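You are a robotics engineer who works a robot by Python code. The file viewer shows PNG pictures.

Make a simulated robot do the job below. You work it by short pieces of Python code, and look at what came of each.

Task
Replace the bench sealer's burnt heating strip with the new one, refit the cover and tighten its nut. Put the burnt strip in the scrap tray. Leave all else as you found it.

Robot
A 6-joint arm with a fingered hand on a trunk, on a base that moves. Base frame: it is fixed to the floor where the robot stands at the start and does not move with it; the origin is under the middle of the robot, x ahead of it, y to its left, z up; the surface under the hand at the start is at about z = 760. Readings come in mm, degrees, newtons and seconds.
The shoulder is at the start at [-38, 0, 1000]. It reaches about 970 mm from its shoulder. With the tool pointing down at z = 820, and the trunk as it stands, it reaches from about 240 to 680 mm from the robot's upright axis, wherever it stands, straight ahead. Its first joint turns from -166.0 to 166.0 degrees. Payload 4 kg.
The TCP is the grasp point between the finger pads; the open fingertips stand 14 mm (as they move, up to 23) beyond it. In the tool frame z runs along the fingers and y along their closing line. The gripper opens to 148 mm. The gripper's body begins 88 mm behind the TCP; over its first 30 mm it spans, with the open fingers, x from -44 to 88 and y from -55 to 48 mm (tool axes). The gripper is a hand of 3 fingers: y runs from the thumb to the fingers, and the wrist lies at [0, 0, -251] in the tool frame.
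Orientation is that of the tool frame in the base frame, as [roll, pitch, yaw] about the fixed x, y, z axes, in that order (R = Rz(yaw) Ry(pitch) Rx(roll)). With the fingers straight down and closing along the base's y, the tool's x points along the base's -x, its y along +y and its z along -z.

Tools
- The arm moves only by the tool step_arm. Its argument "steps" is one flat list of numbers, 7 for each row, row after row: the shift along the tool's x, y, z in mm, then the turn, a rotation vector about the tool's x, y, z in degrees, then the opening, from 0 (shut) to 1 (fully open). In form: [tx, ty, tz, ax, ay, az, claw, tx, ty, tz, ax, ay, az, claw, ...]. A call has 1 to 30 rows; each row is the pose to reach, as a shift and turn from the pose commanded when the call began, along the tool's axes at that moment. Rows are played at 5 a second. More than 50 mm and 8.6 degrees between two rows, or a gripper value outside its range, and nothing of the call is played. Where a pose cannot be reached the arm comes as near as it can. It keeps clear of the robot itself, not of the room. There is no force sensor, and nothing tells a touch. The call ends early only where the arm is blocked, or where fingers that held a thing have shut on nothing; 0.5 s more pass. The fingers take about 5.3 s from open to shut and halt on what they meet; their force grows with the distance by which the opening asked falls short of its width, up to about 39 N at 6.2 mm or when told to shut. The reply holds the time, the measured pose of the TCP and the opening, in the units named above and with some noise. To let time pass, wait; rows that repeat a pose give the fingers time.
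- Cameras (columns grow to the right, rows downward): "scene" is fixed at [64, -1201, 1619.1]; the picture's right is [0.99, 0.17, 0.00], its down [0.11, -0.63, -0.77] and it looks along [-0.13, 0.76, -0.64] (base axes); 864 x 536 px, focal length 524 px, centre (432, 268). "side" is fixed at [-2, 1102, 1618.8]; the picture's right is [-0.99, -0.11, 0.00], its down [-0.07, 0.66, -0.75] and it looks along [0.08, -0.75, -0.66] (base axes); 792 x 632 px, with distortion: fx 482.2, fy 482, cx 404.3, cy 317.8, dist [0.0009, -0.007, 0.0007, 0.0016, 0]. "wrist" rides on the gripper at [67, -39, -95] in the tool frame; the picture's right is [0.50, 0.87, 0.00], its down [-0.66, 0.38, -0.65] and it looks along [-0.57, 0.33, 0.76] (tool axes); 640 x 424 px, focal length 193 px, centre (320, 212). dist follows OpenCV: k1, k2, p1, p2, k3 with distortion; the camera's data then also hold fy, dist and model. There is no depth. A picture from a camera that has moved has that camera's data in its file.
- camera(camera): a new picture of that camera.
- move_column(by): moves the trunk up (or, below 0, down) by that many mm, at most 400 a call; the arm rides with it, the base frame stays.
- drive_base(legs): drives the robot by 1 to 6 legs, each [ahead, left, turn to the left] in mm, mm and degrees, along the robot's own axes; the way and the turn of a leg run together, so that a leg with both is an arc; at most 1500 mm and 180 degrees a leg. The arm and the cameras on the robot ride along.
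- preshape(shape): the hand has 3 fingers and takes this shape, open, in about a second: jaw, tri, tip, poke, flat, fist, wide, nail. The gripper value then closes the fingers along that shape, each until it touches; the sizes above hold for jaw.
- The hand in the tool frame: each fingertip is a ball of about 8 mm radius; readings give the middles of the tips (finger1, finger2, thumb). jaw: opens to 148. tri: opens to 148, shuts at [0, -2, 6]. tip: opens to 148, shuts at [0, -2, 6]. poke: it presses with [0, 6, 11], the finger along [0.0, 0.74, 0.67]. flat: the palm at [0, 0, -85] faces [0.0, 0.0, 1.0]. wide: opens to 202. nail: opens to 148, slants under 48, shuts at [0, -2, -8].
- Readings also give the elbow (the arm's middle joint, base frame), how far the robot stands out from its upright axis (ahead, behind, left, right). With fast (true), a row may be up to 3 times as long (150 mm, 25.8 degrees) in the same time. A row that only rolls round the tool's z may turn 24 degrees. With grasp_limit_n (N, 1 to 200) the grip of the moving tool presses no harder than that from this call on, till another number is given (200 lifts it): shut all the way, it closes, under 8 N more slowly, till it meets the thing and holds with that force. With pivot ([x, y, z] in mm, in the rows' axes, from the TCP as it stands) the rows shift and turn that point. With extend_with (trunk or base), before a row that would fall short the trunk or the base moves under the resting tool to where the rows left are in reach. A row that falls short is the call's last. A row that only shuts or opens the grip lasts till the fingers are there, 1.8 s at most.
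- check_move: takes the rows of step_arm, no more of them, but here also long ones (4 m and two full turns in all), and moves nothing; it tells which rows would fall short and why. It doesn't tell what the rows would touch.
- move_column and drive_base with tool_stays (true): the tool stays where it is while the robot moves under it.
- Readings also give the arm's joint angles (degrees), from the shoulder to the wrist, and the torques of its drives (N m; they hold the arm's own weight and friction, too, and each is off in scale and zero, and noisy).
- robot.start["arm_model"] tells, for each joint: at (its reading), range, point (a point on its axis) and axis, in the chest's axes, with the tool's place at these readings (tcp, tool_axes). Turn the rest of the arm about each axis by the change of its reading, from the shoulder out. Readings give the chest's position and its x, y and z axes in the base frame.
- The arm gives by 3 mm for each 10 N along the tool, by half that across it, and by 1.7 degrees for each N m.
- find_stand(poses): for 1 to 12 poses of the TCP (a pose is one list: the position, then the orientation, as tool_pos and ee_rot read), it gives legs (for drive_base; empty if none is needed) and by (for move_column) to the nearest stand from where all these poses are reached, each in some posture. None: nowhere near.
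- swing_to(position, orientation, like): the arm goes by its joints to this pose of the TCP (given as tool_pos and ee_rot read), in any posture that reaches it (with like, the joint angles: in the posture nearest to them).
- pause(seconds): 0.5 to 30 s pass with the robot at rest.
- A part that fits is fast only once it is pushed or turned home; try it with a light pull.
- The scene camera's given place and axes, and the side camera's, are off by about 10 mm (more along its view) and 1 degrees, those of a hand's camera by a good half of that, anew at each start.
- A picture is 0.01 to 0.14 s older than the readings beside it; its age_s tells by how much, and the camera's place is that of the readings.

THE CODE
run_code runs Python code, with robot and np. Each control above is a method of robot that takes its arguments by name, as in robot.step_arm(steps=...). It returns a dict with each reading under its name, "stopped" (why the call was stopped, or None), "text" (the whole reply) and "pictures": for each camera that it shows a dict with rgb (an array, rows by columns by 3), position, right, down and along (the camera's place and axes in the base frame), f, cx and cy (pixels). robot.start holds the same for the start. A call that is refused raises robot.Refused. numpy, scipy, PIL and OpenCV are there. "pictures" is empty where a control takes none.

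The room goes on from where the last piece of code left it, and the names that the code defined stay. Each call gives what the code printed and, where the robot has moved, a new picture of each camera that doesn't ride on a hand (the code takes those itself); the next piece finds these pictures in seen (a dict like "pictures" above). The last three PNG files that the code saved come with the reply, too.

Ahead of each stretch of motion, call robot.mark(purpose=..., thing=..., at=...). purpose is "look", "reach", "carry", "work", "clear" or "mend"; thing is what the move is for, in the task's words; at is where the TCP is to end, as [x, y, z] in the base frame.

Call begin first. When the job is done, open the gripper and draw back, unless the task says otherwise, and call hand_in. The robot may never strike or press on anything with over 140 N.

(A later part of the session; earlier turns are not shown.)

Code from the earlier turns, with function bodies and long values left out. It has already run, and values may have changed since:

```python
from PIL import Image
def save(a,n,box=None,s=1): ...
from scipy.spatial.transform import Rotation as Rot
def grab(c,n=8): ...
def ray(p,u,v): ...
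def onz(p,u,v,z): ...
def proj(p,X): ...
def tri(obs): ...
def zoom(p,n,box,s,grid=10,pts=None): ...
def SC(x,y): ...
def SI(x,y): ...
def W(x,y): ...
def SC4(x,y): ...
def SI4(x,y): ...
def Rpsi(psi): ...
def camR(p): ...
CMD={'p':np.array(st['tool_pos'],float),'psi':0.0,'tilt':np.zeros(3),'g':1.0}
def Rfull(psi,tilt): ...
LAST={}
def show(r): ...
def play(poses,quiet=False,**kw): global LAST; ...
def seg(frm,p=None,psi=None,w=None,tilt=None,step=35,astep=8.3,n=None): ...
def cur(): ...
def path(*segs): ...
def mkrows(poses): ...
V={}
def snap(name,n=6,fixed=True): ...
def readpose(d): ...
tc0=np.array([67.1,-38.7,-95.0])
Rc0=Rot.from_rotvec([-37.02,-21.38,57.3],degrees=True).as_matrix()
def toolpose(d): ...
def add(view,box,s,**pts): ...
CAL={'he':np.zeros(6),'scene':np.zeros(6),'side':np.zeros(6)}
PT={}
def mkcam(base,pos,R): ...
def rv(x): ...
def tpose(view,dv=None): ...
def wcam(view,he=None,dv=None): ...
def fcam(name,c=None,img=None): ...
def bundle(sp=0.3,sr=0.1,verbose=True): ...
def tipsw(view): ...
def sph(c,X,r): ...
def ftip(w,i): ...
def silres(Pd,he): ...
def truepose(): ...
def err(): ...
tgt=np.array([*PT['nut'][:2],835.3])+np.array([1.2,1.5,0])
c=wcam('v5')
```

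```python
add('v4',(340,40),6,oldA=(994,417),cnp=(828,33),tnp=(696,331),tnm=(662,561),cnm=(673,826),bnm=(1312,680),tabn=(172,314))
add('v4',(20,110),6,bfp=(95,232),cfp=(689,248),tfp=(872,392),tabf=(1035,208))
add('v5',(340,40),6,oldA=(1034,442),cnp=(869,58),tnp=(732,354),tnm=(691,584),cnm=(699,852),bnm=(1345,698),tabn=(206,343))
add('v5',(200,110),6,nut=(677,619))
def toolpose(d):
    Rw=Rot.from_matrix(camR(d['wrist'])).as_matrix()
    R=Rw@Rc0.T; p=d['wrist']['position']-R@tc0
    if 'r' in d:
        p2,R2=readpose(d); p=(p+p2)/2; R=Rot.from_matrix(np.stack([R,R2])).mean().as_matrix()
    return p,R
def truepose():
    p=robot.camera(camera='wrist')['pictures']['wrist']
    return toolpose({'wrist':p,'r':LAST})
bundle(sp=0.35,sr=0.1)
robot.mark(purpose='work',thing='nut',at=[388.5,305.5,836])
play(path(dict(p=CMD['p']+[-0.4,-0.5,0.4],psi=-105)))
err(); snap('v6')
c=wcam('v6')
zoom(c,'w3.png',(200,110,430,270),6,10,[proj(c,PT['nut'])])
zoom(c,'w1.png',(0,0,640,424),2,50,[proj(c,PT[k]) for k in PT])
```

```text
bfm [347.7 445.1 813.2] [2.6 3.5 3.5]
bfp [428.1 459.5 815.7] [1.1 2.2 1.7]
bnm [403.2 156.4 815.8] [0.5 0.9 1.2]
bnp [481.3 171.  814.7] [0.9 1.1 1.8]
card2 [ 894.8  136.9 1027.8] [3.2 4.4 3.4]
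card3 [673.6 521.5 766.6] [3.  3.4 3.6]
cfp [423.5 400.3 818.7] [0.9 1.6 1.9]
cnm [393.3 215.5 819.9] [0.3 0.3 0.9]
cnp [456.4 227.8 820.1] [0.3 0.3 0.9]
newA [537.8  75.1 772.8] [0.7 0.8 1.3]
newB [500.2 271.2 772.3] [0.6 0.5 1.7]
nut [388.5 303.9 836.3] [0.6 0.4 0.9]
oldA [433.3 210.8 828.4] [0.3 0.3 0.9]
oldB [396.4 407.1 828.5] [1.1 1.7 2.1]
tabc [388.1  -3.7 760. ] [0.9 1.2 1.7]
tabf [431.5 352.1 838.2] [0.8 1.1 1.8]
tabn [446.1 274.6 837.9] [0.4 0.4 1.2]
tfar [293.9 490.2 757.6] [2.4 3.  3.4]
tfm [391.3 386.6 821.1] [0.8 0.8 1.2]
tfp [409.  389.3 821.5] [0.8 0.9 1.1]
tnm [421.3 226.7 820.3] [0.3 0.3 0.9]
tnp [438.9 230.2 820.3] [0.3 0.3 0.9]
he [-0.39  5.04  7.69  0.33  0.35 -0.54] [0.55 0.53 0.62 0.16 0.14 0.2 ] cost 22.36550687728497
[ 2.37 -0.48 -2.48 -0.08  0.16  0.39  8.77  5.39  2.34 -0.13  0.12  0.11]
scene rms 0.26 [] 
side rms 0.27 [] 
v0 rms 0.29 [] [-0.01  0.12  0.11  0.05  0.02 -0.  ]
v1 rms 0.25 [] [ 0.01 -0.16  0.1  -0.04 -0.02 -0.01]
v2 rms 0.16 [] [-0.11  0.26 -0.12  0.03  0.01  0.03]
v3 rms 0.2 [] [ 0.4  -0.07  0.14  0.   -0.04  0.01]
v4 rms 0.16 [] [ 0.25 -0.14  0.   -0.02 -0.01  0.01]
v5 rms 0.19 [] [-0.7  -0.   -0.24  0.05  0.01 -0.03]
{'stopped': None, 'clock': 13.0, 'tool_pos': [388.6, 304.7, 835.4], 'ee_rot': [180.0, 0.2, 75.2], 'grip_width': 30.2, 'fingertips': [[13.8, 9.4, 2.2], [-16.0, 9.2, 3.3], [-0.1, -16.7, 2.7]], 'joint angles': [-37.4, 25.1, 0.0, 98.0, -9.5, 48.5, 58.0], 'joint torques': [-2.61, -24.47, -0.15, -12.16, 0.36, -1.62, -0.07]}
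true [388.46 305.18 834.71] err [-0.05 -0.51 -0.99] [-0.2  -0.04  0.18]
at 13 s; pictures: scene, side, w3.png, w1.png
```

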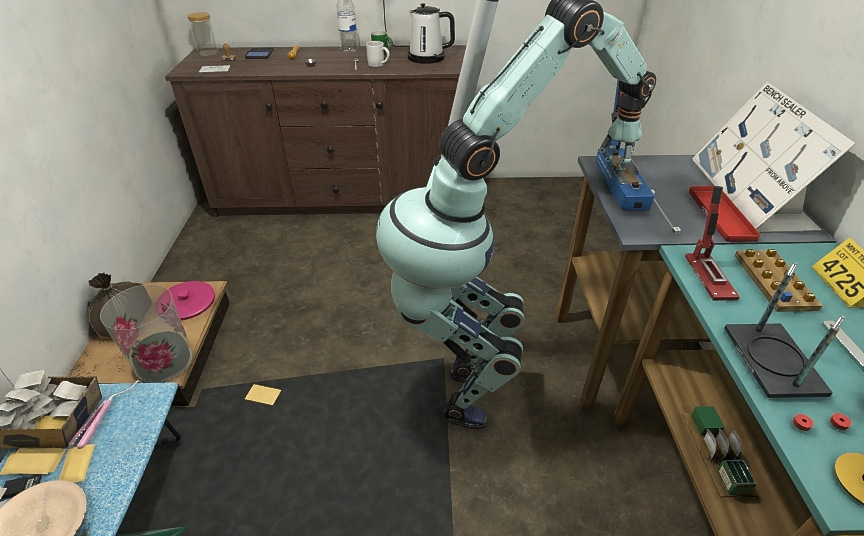

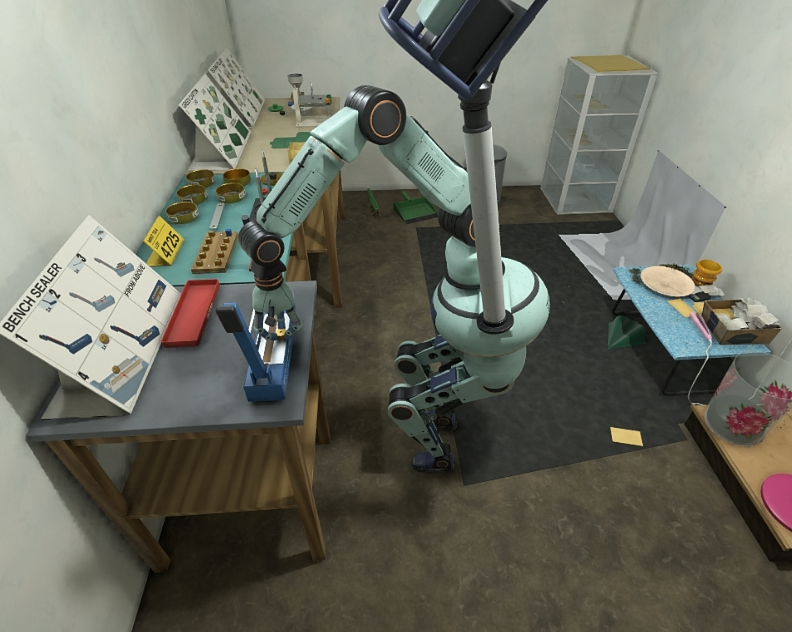

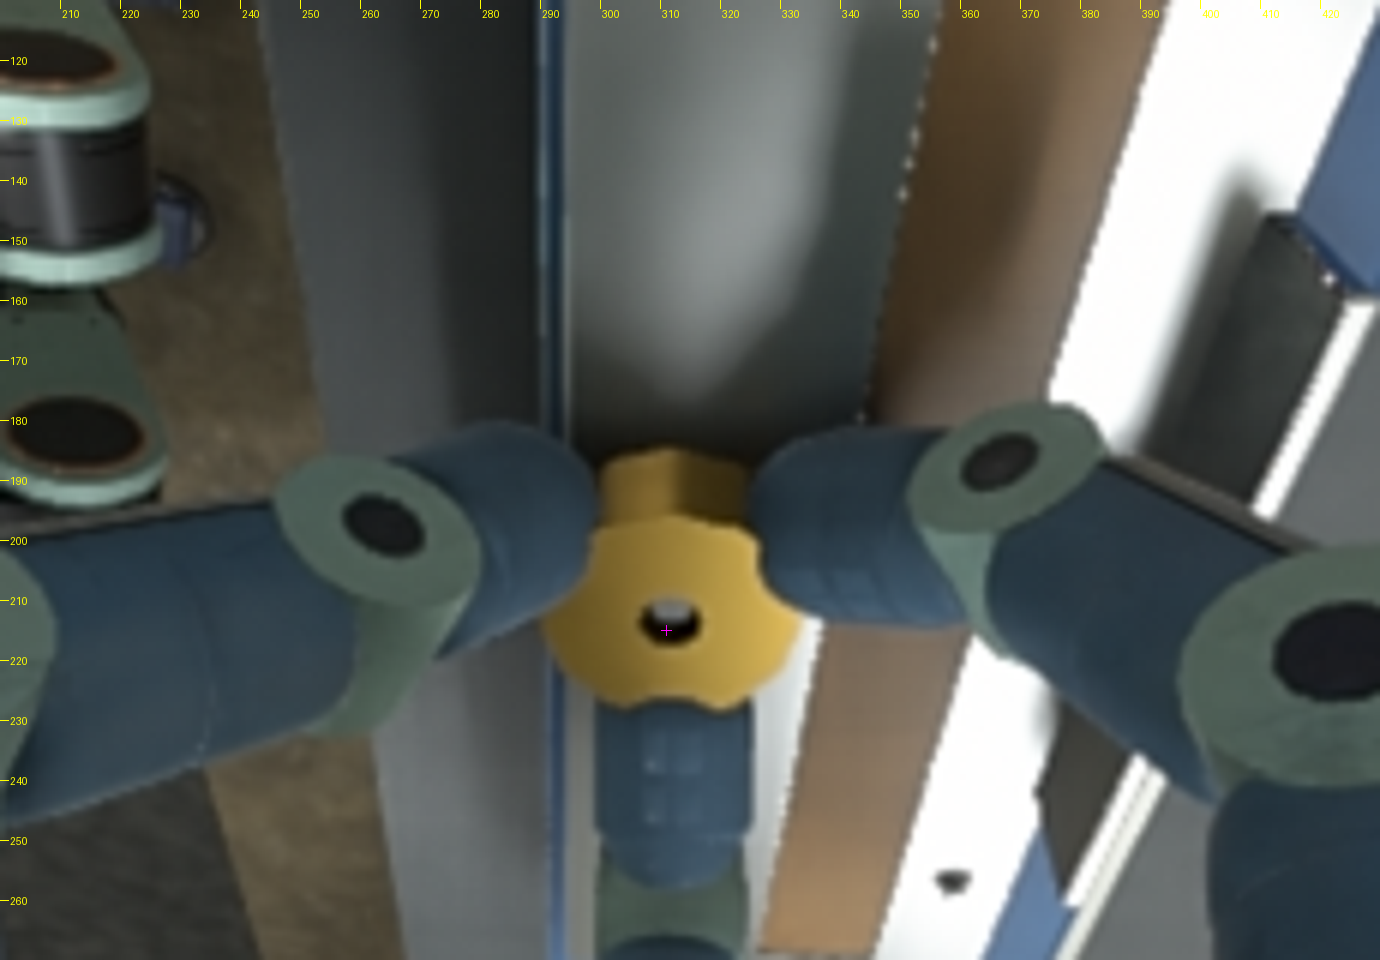

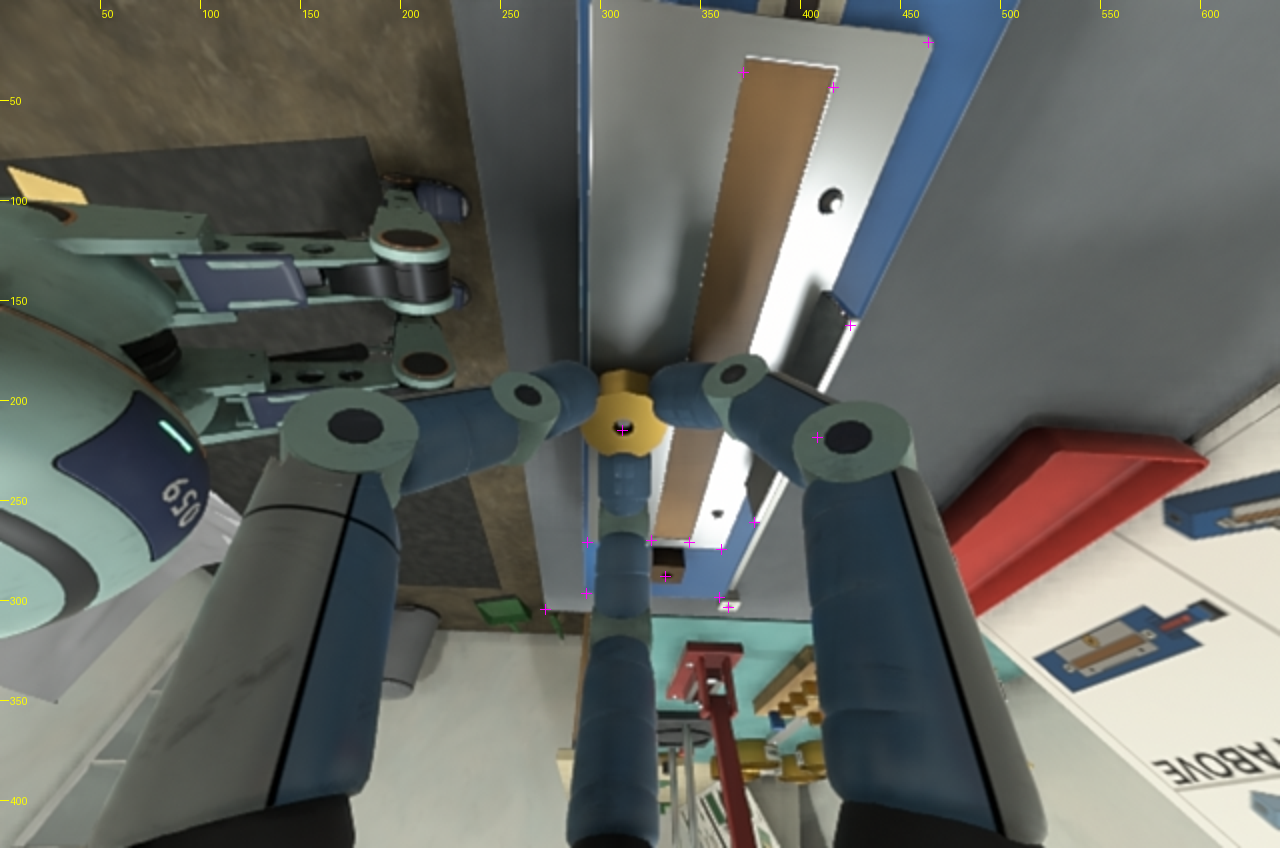

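```python
play(path(dict(p=CMD['p']+[-0.3,-0.5,0.3],psi=10)))
err(); snap('v7')
play(path(dict(p=CMD['p']+[0,0,0.4],psi=120)))
err(); snap('v8')
c=wcam('v7')
zoom(c,'w1.png',(0,0,640,424),2,50,[proj(c,PT[k]) for k in PT])
c=wcam('v8')
zoom(c,'w2.png',(0,0,640,424),2,50,[proj(c,PT[k]) for k in PT])
def strip_img(views,box,s,n):
    ims=[Image.fromarray(V[v]['wrist']['rgb']).crop(box).resize(((box[2]-box[0])*s,(box[3]-box[1])*s),Image.BICUBIC) for v in views]
    Image.fromarray(np.hstack([np.array(i) for i in ims])).save(n)
strip_img(['v5','v6','v7','v8'],(285,170,340,240),7,'w3.png')
```

```text
{'stopped': None, 'clock': 16.2, 'tool_pos': [386.8, 304.4, 834.5], 'ee_rot': [-179.8, 0.0, -169.7], 'grip_width': 30.2, 'fingertips': [[14.9, 7.7, 1.3], [-13.8, 8.9, 3.4], [-0.1, -16.7, 2.7]], 'joint angles': [-37.3, 25.0, 0.0, 97.9, -9.3, 48.6, -57.3], 'joint torques': [-2.66, -24.41, -0.68, -10.77, 0.63, -0.8, 0.0]}
true [386.93 304.1  834.32] err [-1.28 -1.09 -1.68] [-0.23  0.09  0.28]
{'stopped': None, 'clock': 19.5, 'tool_pos': [386.7, 304.2, 834.9], 'ee_rot': [-180.0, 0.1, -59.9], 'grip_width': 30.0, 'fingertips': [[14.4, 9.1, 3.2], [-13.8, 8.9, 3.4], [-0.1, -16.7, 2.7]], 'joint angles': [-37.2, 24.9, 0.0, 98.1, -9.0, 48.3, -167.5], 'joint torques': [-2.82, -23.88, -0.5, -10.7, 0.59, -0.92, -0.05]}
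true [387.14 304.12 835.06] err [-1.07 -1.07 -1.34] [0.02 0.05 0.11]
at 19 s; pictures: scene, side, w1.png, w2.png, w3.png
```

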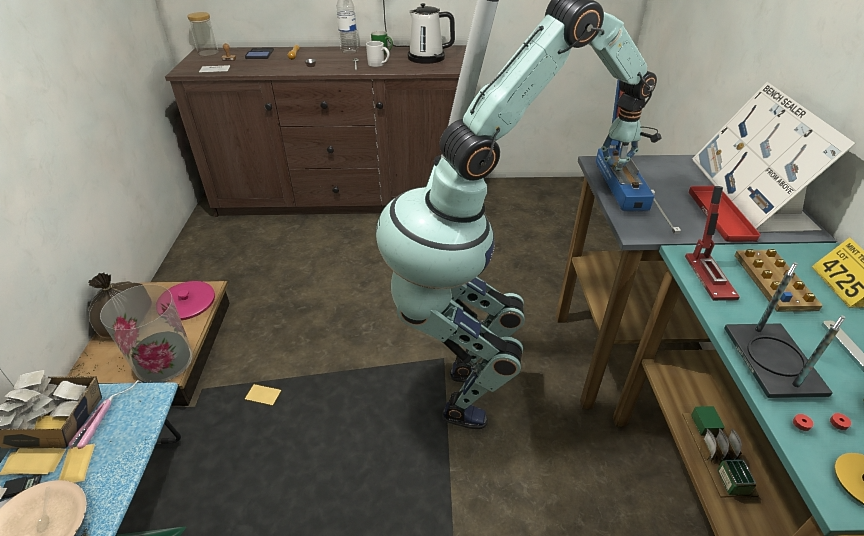

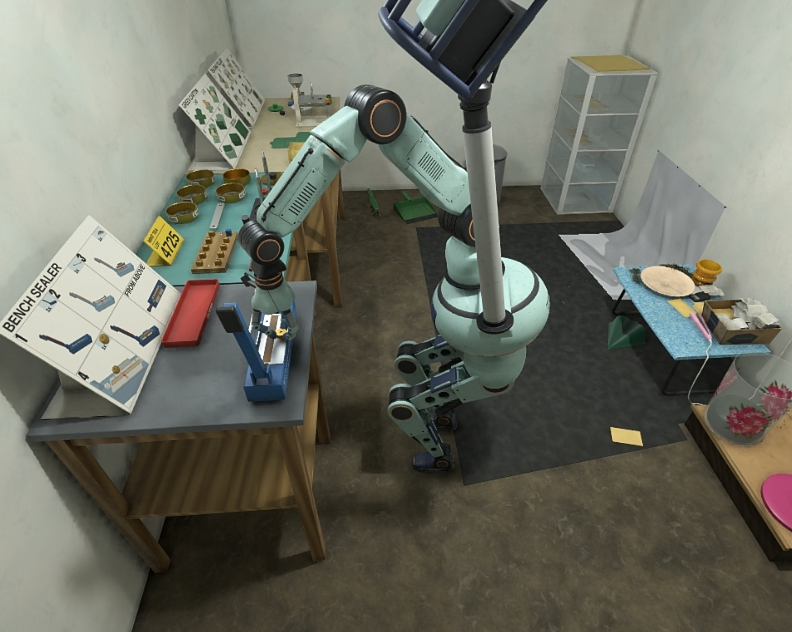

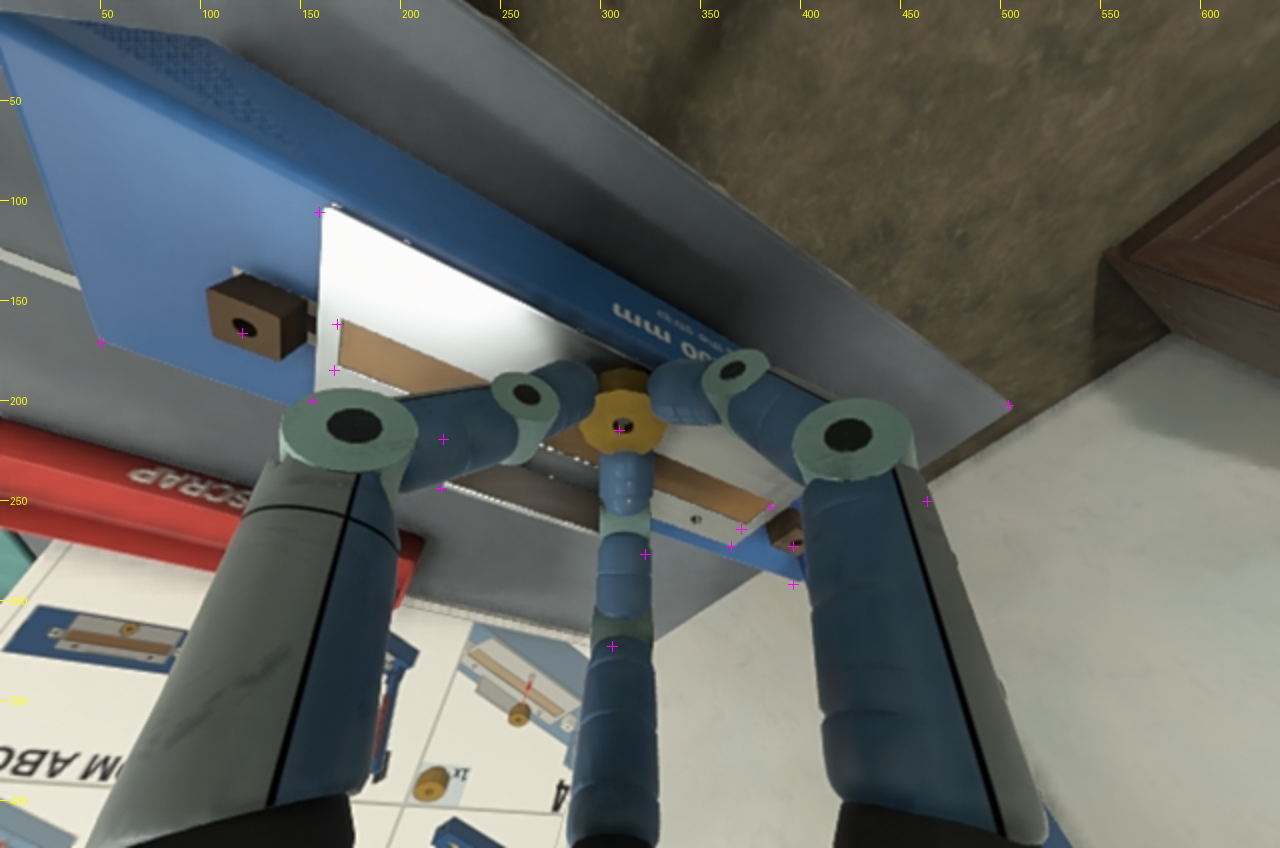

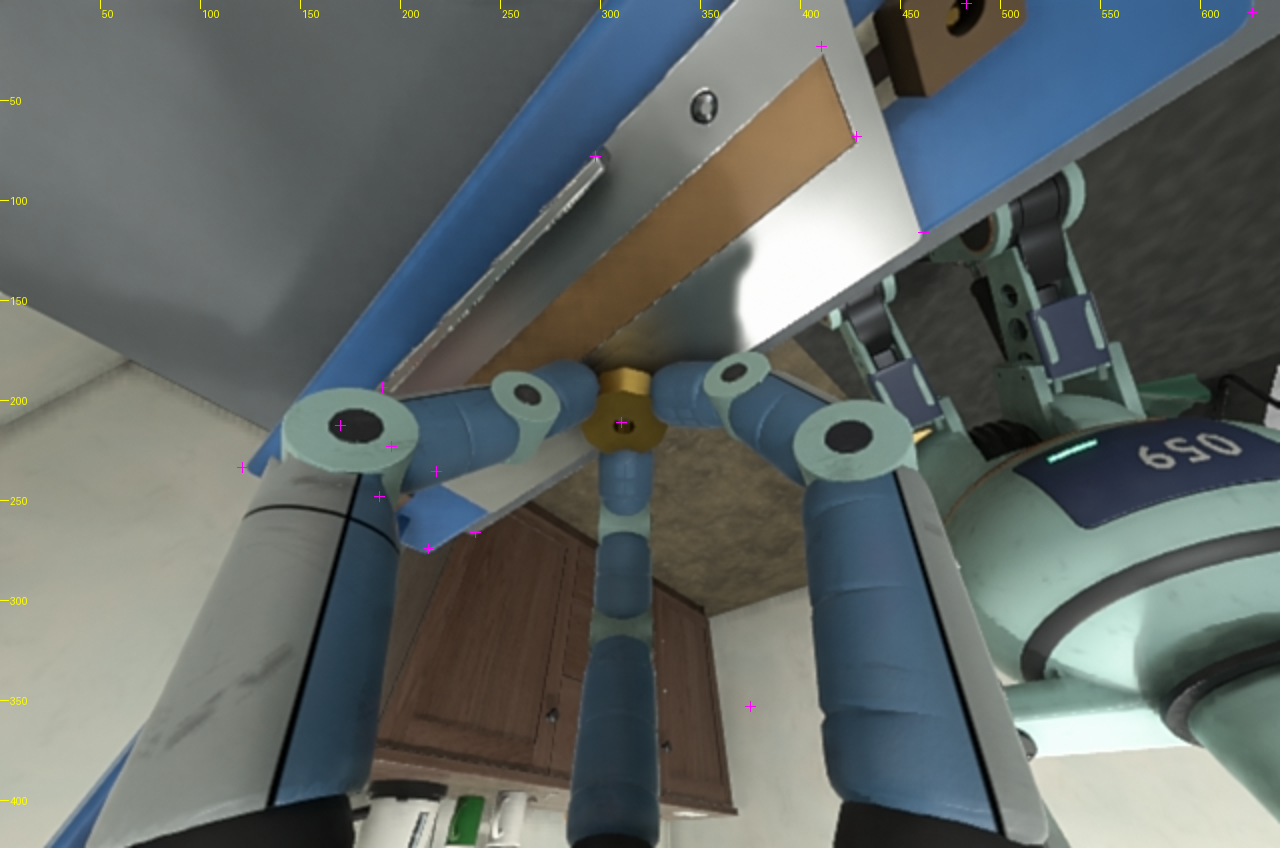

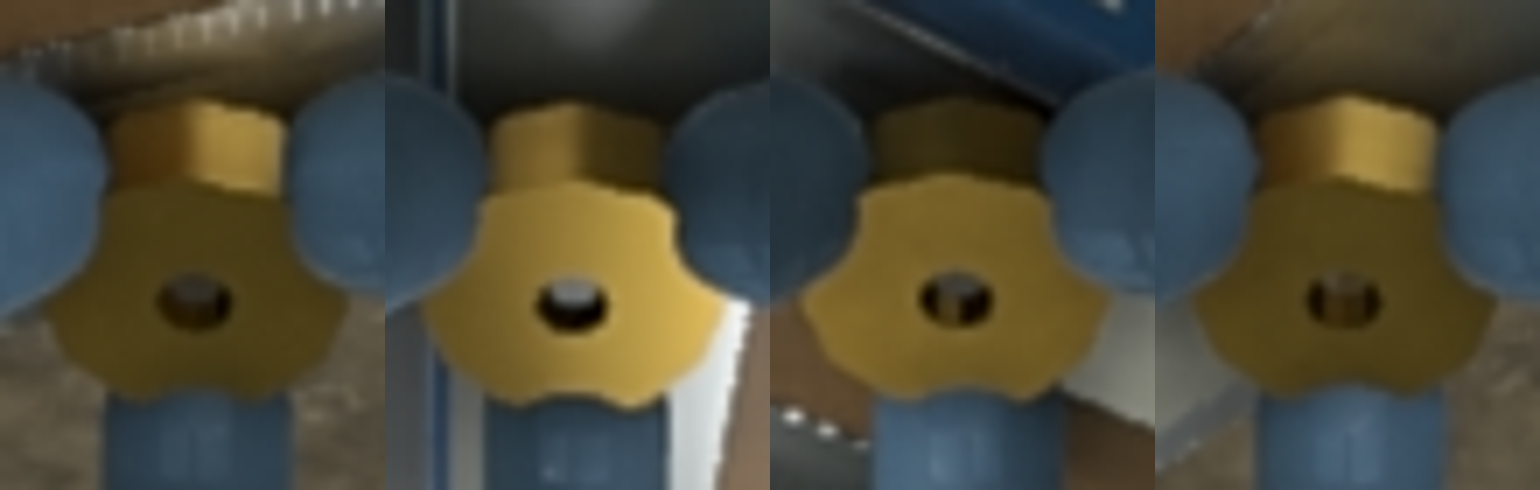

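```python
play(path(dict(p=CMD['p']+[0,0,2.2],n=2)))
err(); snap('v9')
strip_img(['v5','v7','v8','v9'],(285,170,340,240),7,'w3.png')
c=wcam('v9')
zoom(c,'w2.png',(0,0,640,424),2,50,[proj(c,PT[k]) for k in PT])
```

```text
{'stopped': None, 'clock': 20.1, 'tool_pos': [387.3, 303.3, 835.9], 'ee_rot': [179.7, -0.1, -59.8], 'grip_width': 30.0, 'fingertips': [[14.4, 9.1, 3.2], [-13.8, 8.9, 3.4], [-0.1, -16.7, 2.7]], 'joint angles': [-37.3, 24.9, 0.0, 97.9, -9.2, 48.7, -167.4], 'joint torques': [-2.14, -27.62, 0.09, -14.01, 0.51, -1.52, -0.11]}
true [387.94 302.94 835.73] err [-0.26 -2.25 -2.87] [-0.21  0.14  0.13]
at 20 s; pictures: scene, side, w3.png, w2.png
```

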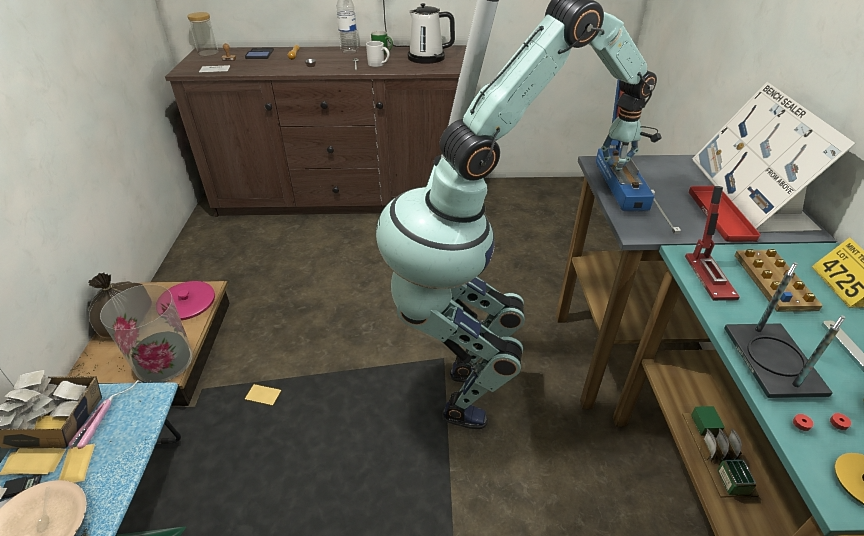

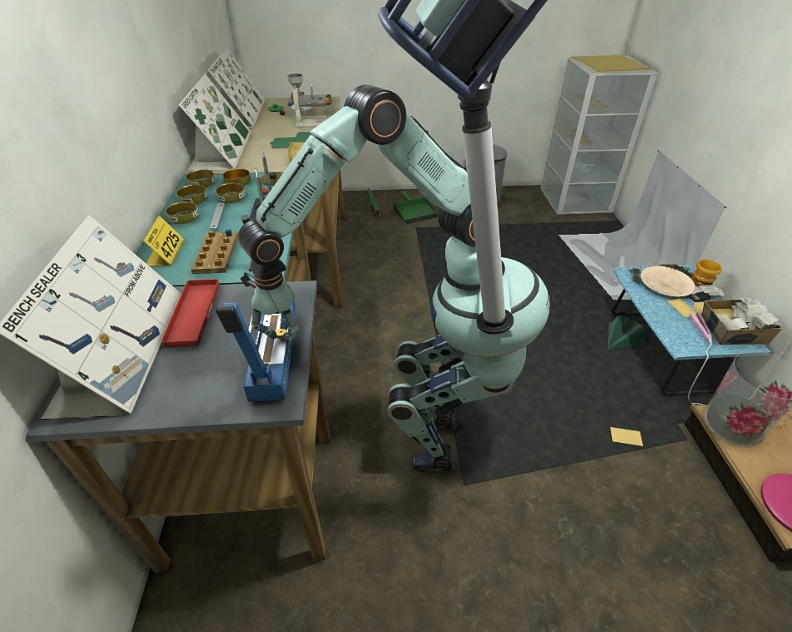

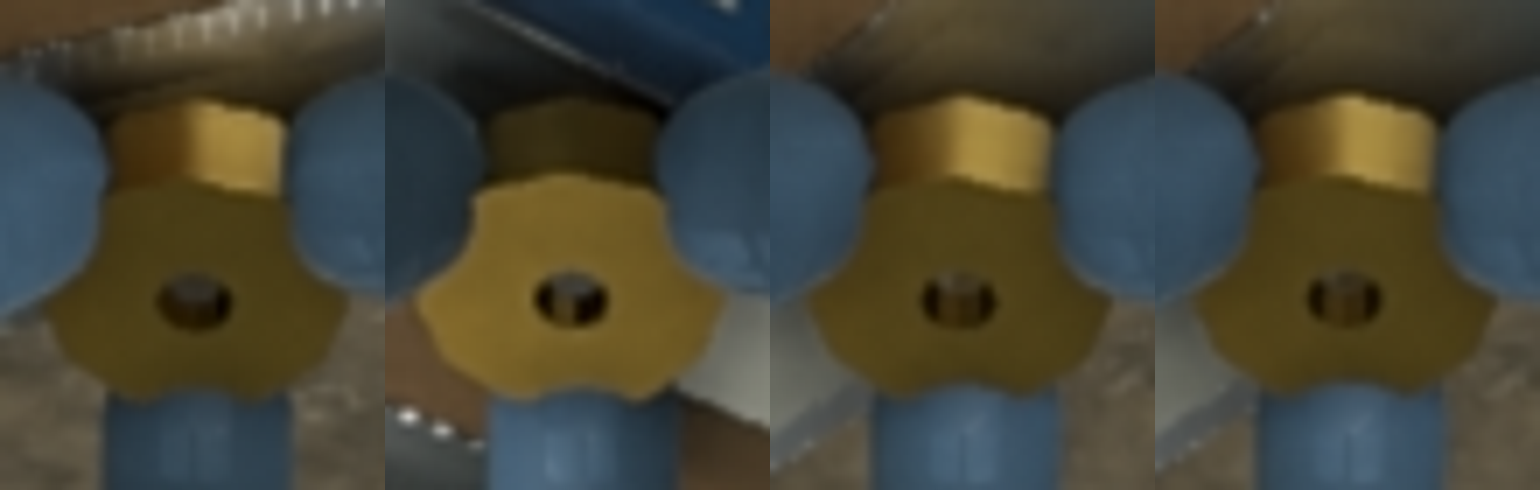

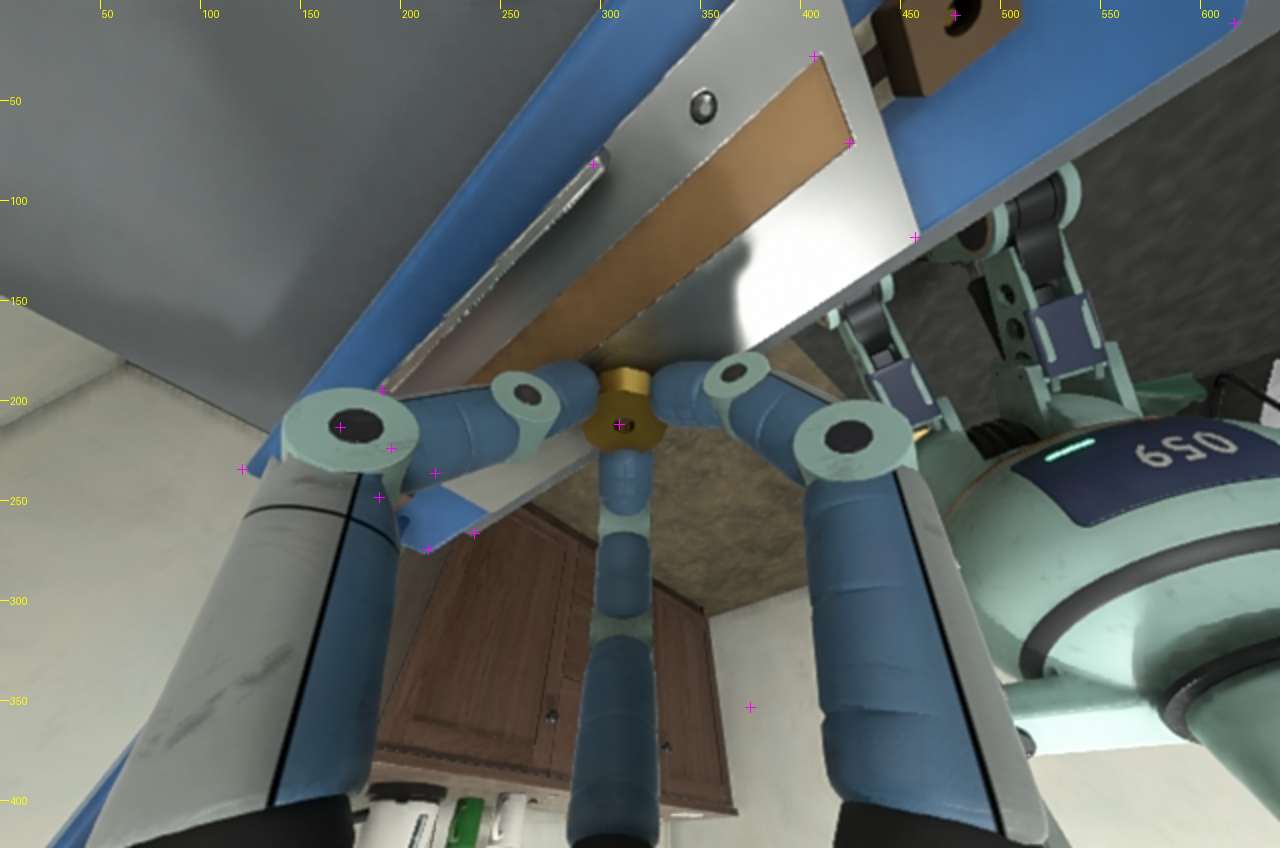

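```python
def tray_tool(u,v):
    he=CAL['he'];o=tc0+he[:3];R=Rc0@rv(he[3:])
    d=R@np.array([(u-320)/193.1,(v-212)/193.1,1]);return o,d/np.linalg.norm(d)
for name,(l,r_) in {'w148':((136.5,142),(476.5,148.3)),'w39':((246.1,187),(383.3,178.5)),'w39pip':((158.5,210.5),None),'grip':((264.2,198),(367.5,185.3))}.items():
  for off in (9,10):
    o,d=tray_tool(*l); X=o+d*(off-o[0])/d[0]; s=f'{name} off {off} thumb r={-X[1]:.1f} z={X[2]:.1f}'
    if r_:
        n=np.array([0.5,-0.866,0]);e=np.array([0.866,0.5,0])
        o,d=tray_tool(*r_); X=o+d*(off-o@n)/(d@n); s+=f'  f1 r={X@e:.1f} z={X[2]:.1f}'
    print(s)
o,d=tray_tool(226.6,184);print(o+d*(9.5-o[0])/d[0])
u=PT['oldB']-PT['oldA'];u[2]=0;u/=np.linalg.norm(u);vv=np.array([u[1],-u[0],0]);print(np.degrees(np.arctan2(-u[0],u[1])),(PT['tabn']-PT['nut'])@vv)
```

```text
w148 off 9 thumb r=78.5 z=-16.3  f1 r=77.5 z=-17.2
w148 off 10 thumb r=77.7 z=-17.6  f1 r=76.9 z=-18.5
w39 off 9 thumb r=37.9 z=-14.7  f1 r=43.6 z=-10.9
w39 off 10 thumb r=37.8 z=-16.0  f1 r=43.6 z=-12.4
w39pip off 9 thumb r=56.7 z=-42.4
w39pip off 10 thumb r=56.3 z=-43.2
grip off 9 thumb r=29.0 z=-16.8  f1 r=36.1 z=-10.9
grip off 10 thumb r=29.0 z=-18.0  f1 r=36.2 z=-12.3
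[  9.5        -45.05634696 -18.76055215]
10.63924333728686 51.225504634005944
at 20 s; pictures: none, as the robot has not moved
```

```python
robot.mark(purpose='work',thing='nut',at=[388.2,304.8,838])
play(path(dict(w=35,n=1)),quiet=True)
show(LAST)
play(path(dict(psi=-215,astep=22.5),dict(p=[388.3,304.8,835.2],n=1),dict(w=0,n=1)))
err(); snap('v10',fixed=False)
play(path(dict(p=CMD['p']+[0,0,2.5],psi=-105)))
err(); snap('v11',fixed=False)
strip_img(['v5','v9','v10','v11'],(285,170,340,240),7,'w3.png')
c=wcam('v11')
zoom(c,'w2.png',(0,0,640,424),2,50,[proj(c,PT[k]) for k in PT])
```

```text
{'stopped': None, 'clock': 21.2, 'tool_pos': [388.6, 305.5, 837.7], 'ee_rot': [-180.0, -0.1, -60.1], 'grip_width': 33.4, 'fingertips': [[18.0, 11.5, 4.1], [-17.0, 11.1, 4.2], [0.1, -18.3, 3.2]], 'joint angles': [-37.3, 24.8, 0.0, 97.7, -9.1, 48.9, -167.2], 'joint torques': [-1.57, -22.86, -0.66, -8.52, 0.02, -0.45, -0.05]}
{'stopped': None, 'clock': 25.6, 'tool_pos': [387.0, 304.7, 835.8], 'ee_rot': [179.9, 0.0, -35.3], 'grip_width': 31.4, 'fingertips': [[16.9, 8.4, 2.9], [-13.1, 9.7, 3.6], [-0.6, -16.3, 2.2]], 'joint angles': [-37.3, 25.0, 0.0, 97.9, -9.2, 48.5, 168.1], 'joint torques': [-1.03, -20.02, -0.22, -8.15, -0.09, -0.5, -0.04]}
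true [387.9  305.06 835.99] err [-0.4   0.26  0.79] [-0.07 -0.01 -0.28]
{'stopped': None, 'clock': 28.8, 'tool_pos': [385.7, 304.6, 836.2], 'ee_rot': [-179.8, 0.1, 75.3], 'grip_width': 31.1, 'fingertips': [[15.4, 9.5, 2.6], [-15.6, 9.1, 2.8], [-0.6, -16.3, 2.2]], 'joint angles': [-37.2, 24.8, 0.0, 98.0, -8.9, 48.6, 57.3], 'joint torques': [-1.85, -25.3, 0.22, -11.22, 0.36, -1.62, -0.04]}
true [386.08 304.97 836.56] err [-2.22  0.17 -1.14] [0.02 0.21 0.33]
at 29 s; pictures: scene, side, w3.png, w2.png
```

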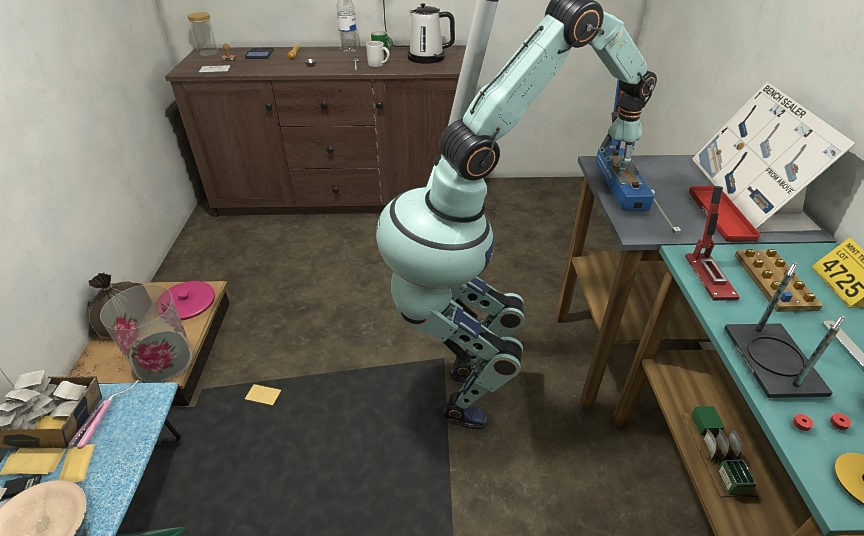

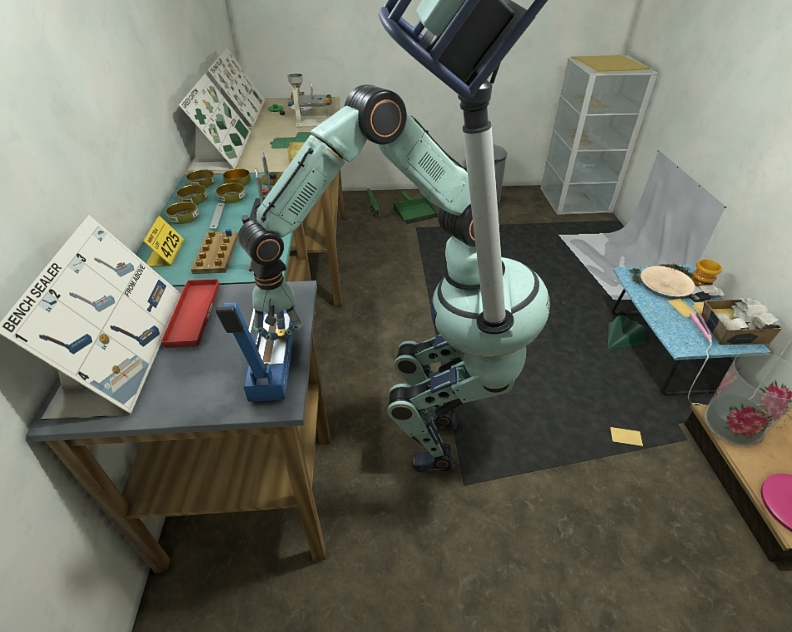

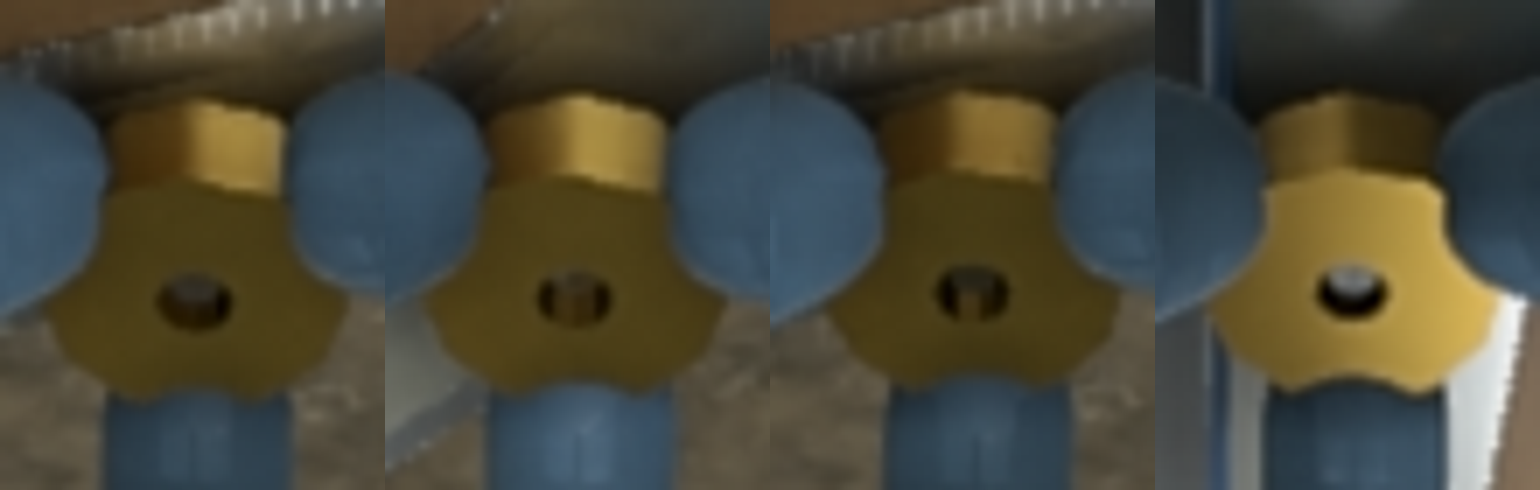

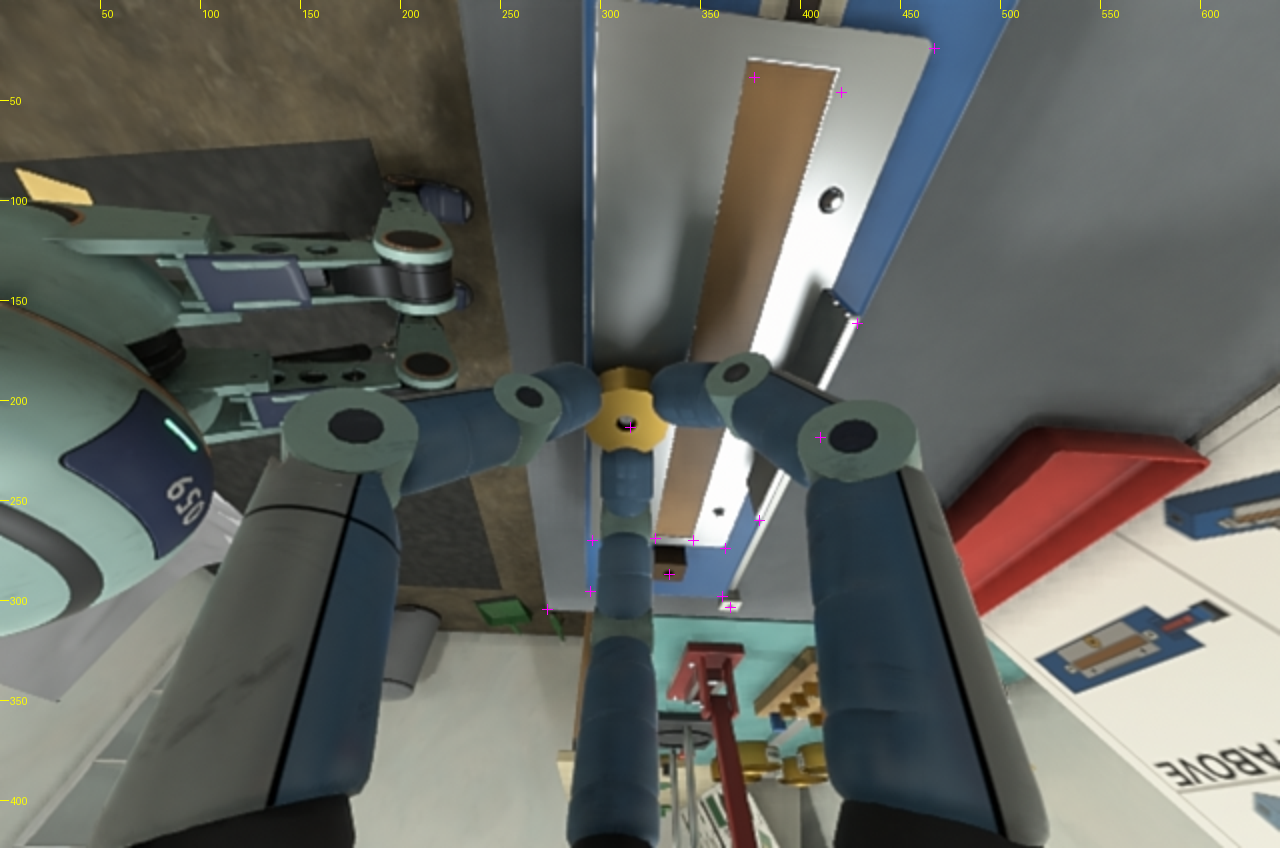

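```python
strip_img(['v5','v10','v6','v11'],(300,200,326,226),14,'w3.png')
zoom(V['v6']['wrist'],'w1.png',(280,0,480,180),6,10)
zoom(V['v6']['wrist'],'w2.png',(260,190,420,320),8,10)
```

```text
at 29 s; pictures: w3.png, w1.png, w2.png
```

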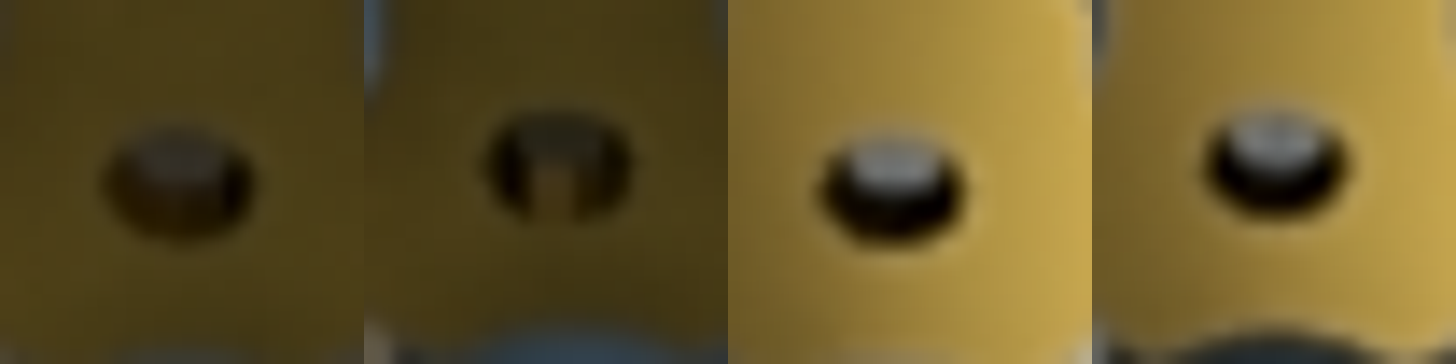

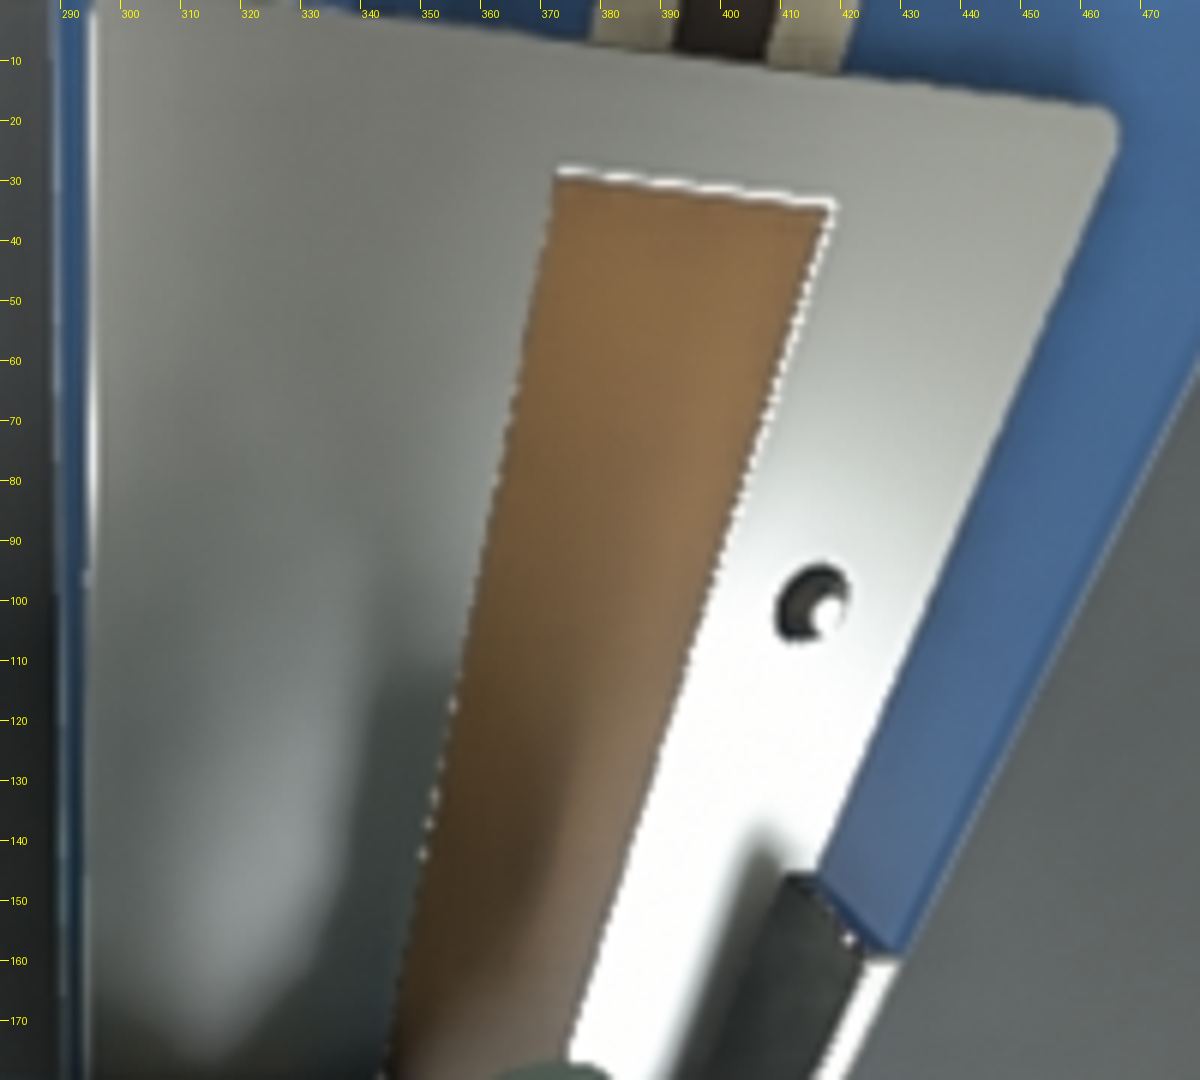

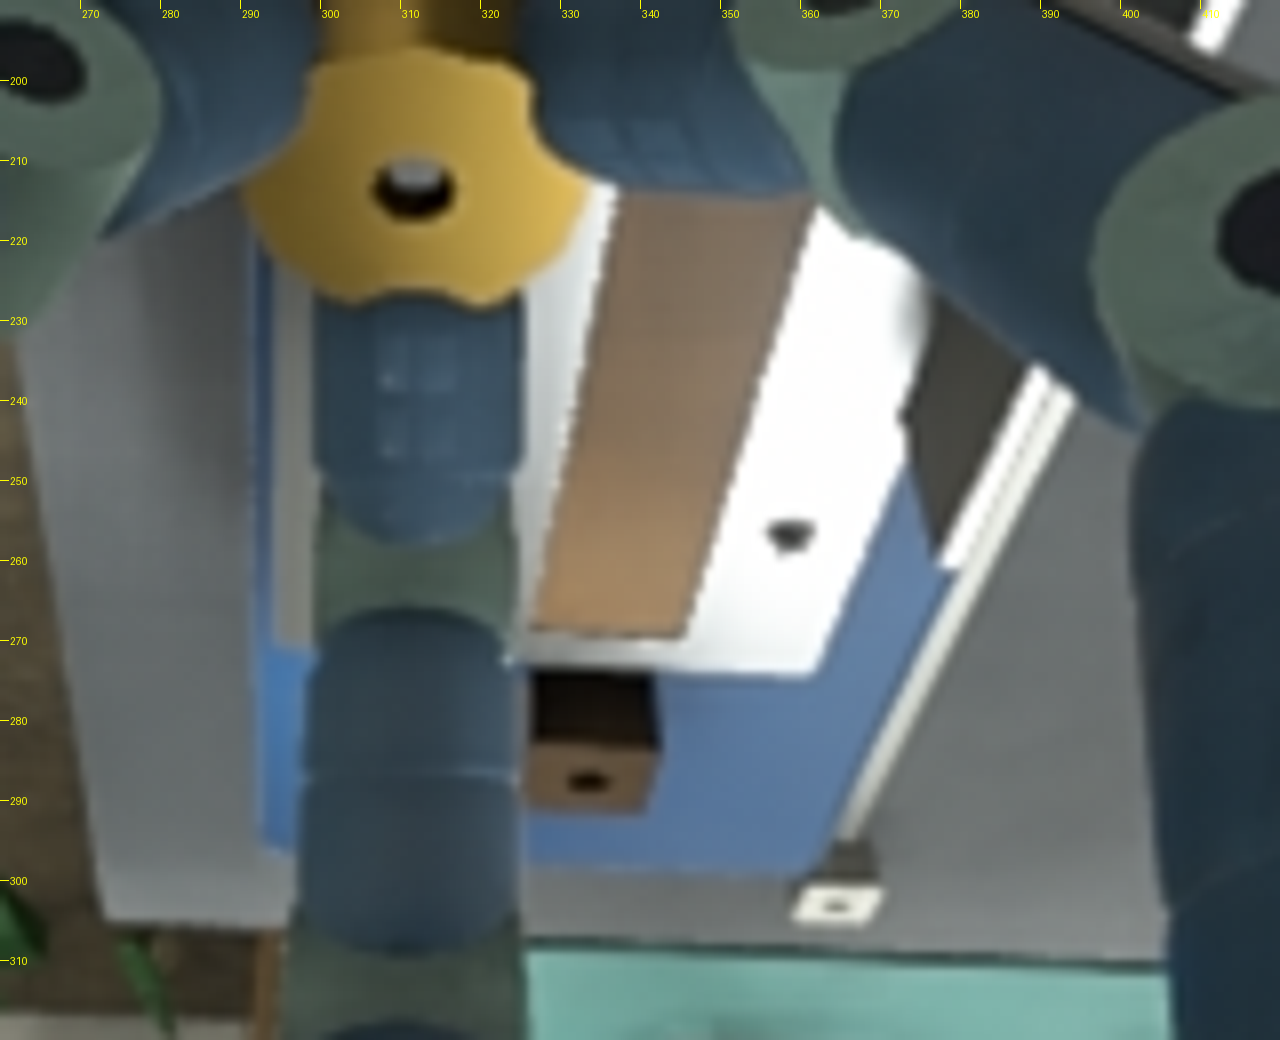

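```python
robot.mark(purpose='work',thing='nut',at=[388.2,304.8,838])
play(path(dict(psi=120,astep=15)))
err(); snap('v12',fixed=False)
strip_img(['v9','v12'],(300,200,326,226),14,'w3.png')
```

```text
{'stopped': None, 'clock': 32.3, 'tool_pos': [388.4, 304.3, 838.0], 'ee_rot': [179.9, 0.1, -59.8], 'grip_width': 30.8, 'fingertips': [[15.4, 9.5, 2.6], [-14.5, 10.1, 3.1], [-0.6, -16.3, 2.2]], 'joint angles': [-37.3, 24.8, 0.0, 97.8, -9.1, 48.8, -167.4], 'joint torques': [-1.22, -23.47, -0.41, -10.0, -0.09, -0.5, -0.06]}
true [388.22 305.04 837.38] err [-0.08  0.24 -0.32] [-0.03  0.08  0.14]
at 32 s; pictures: scene, side, w3.png
```

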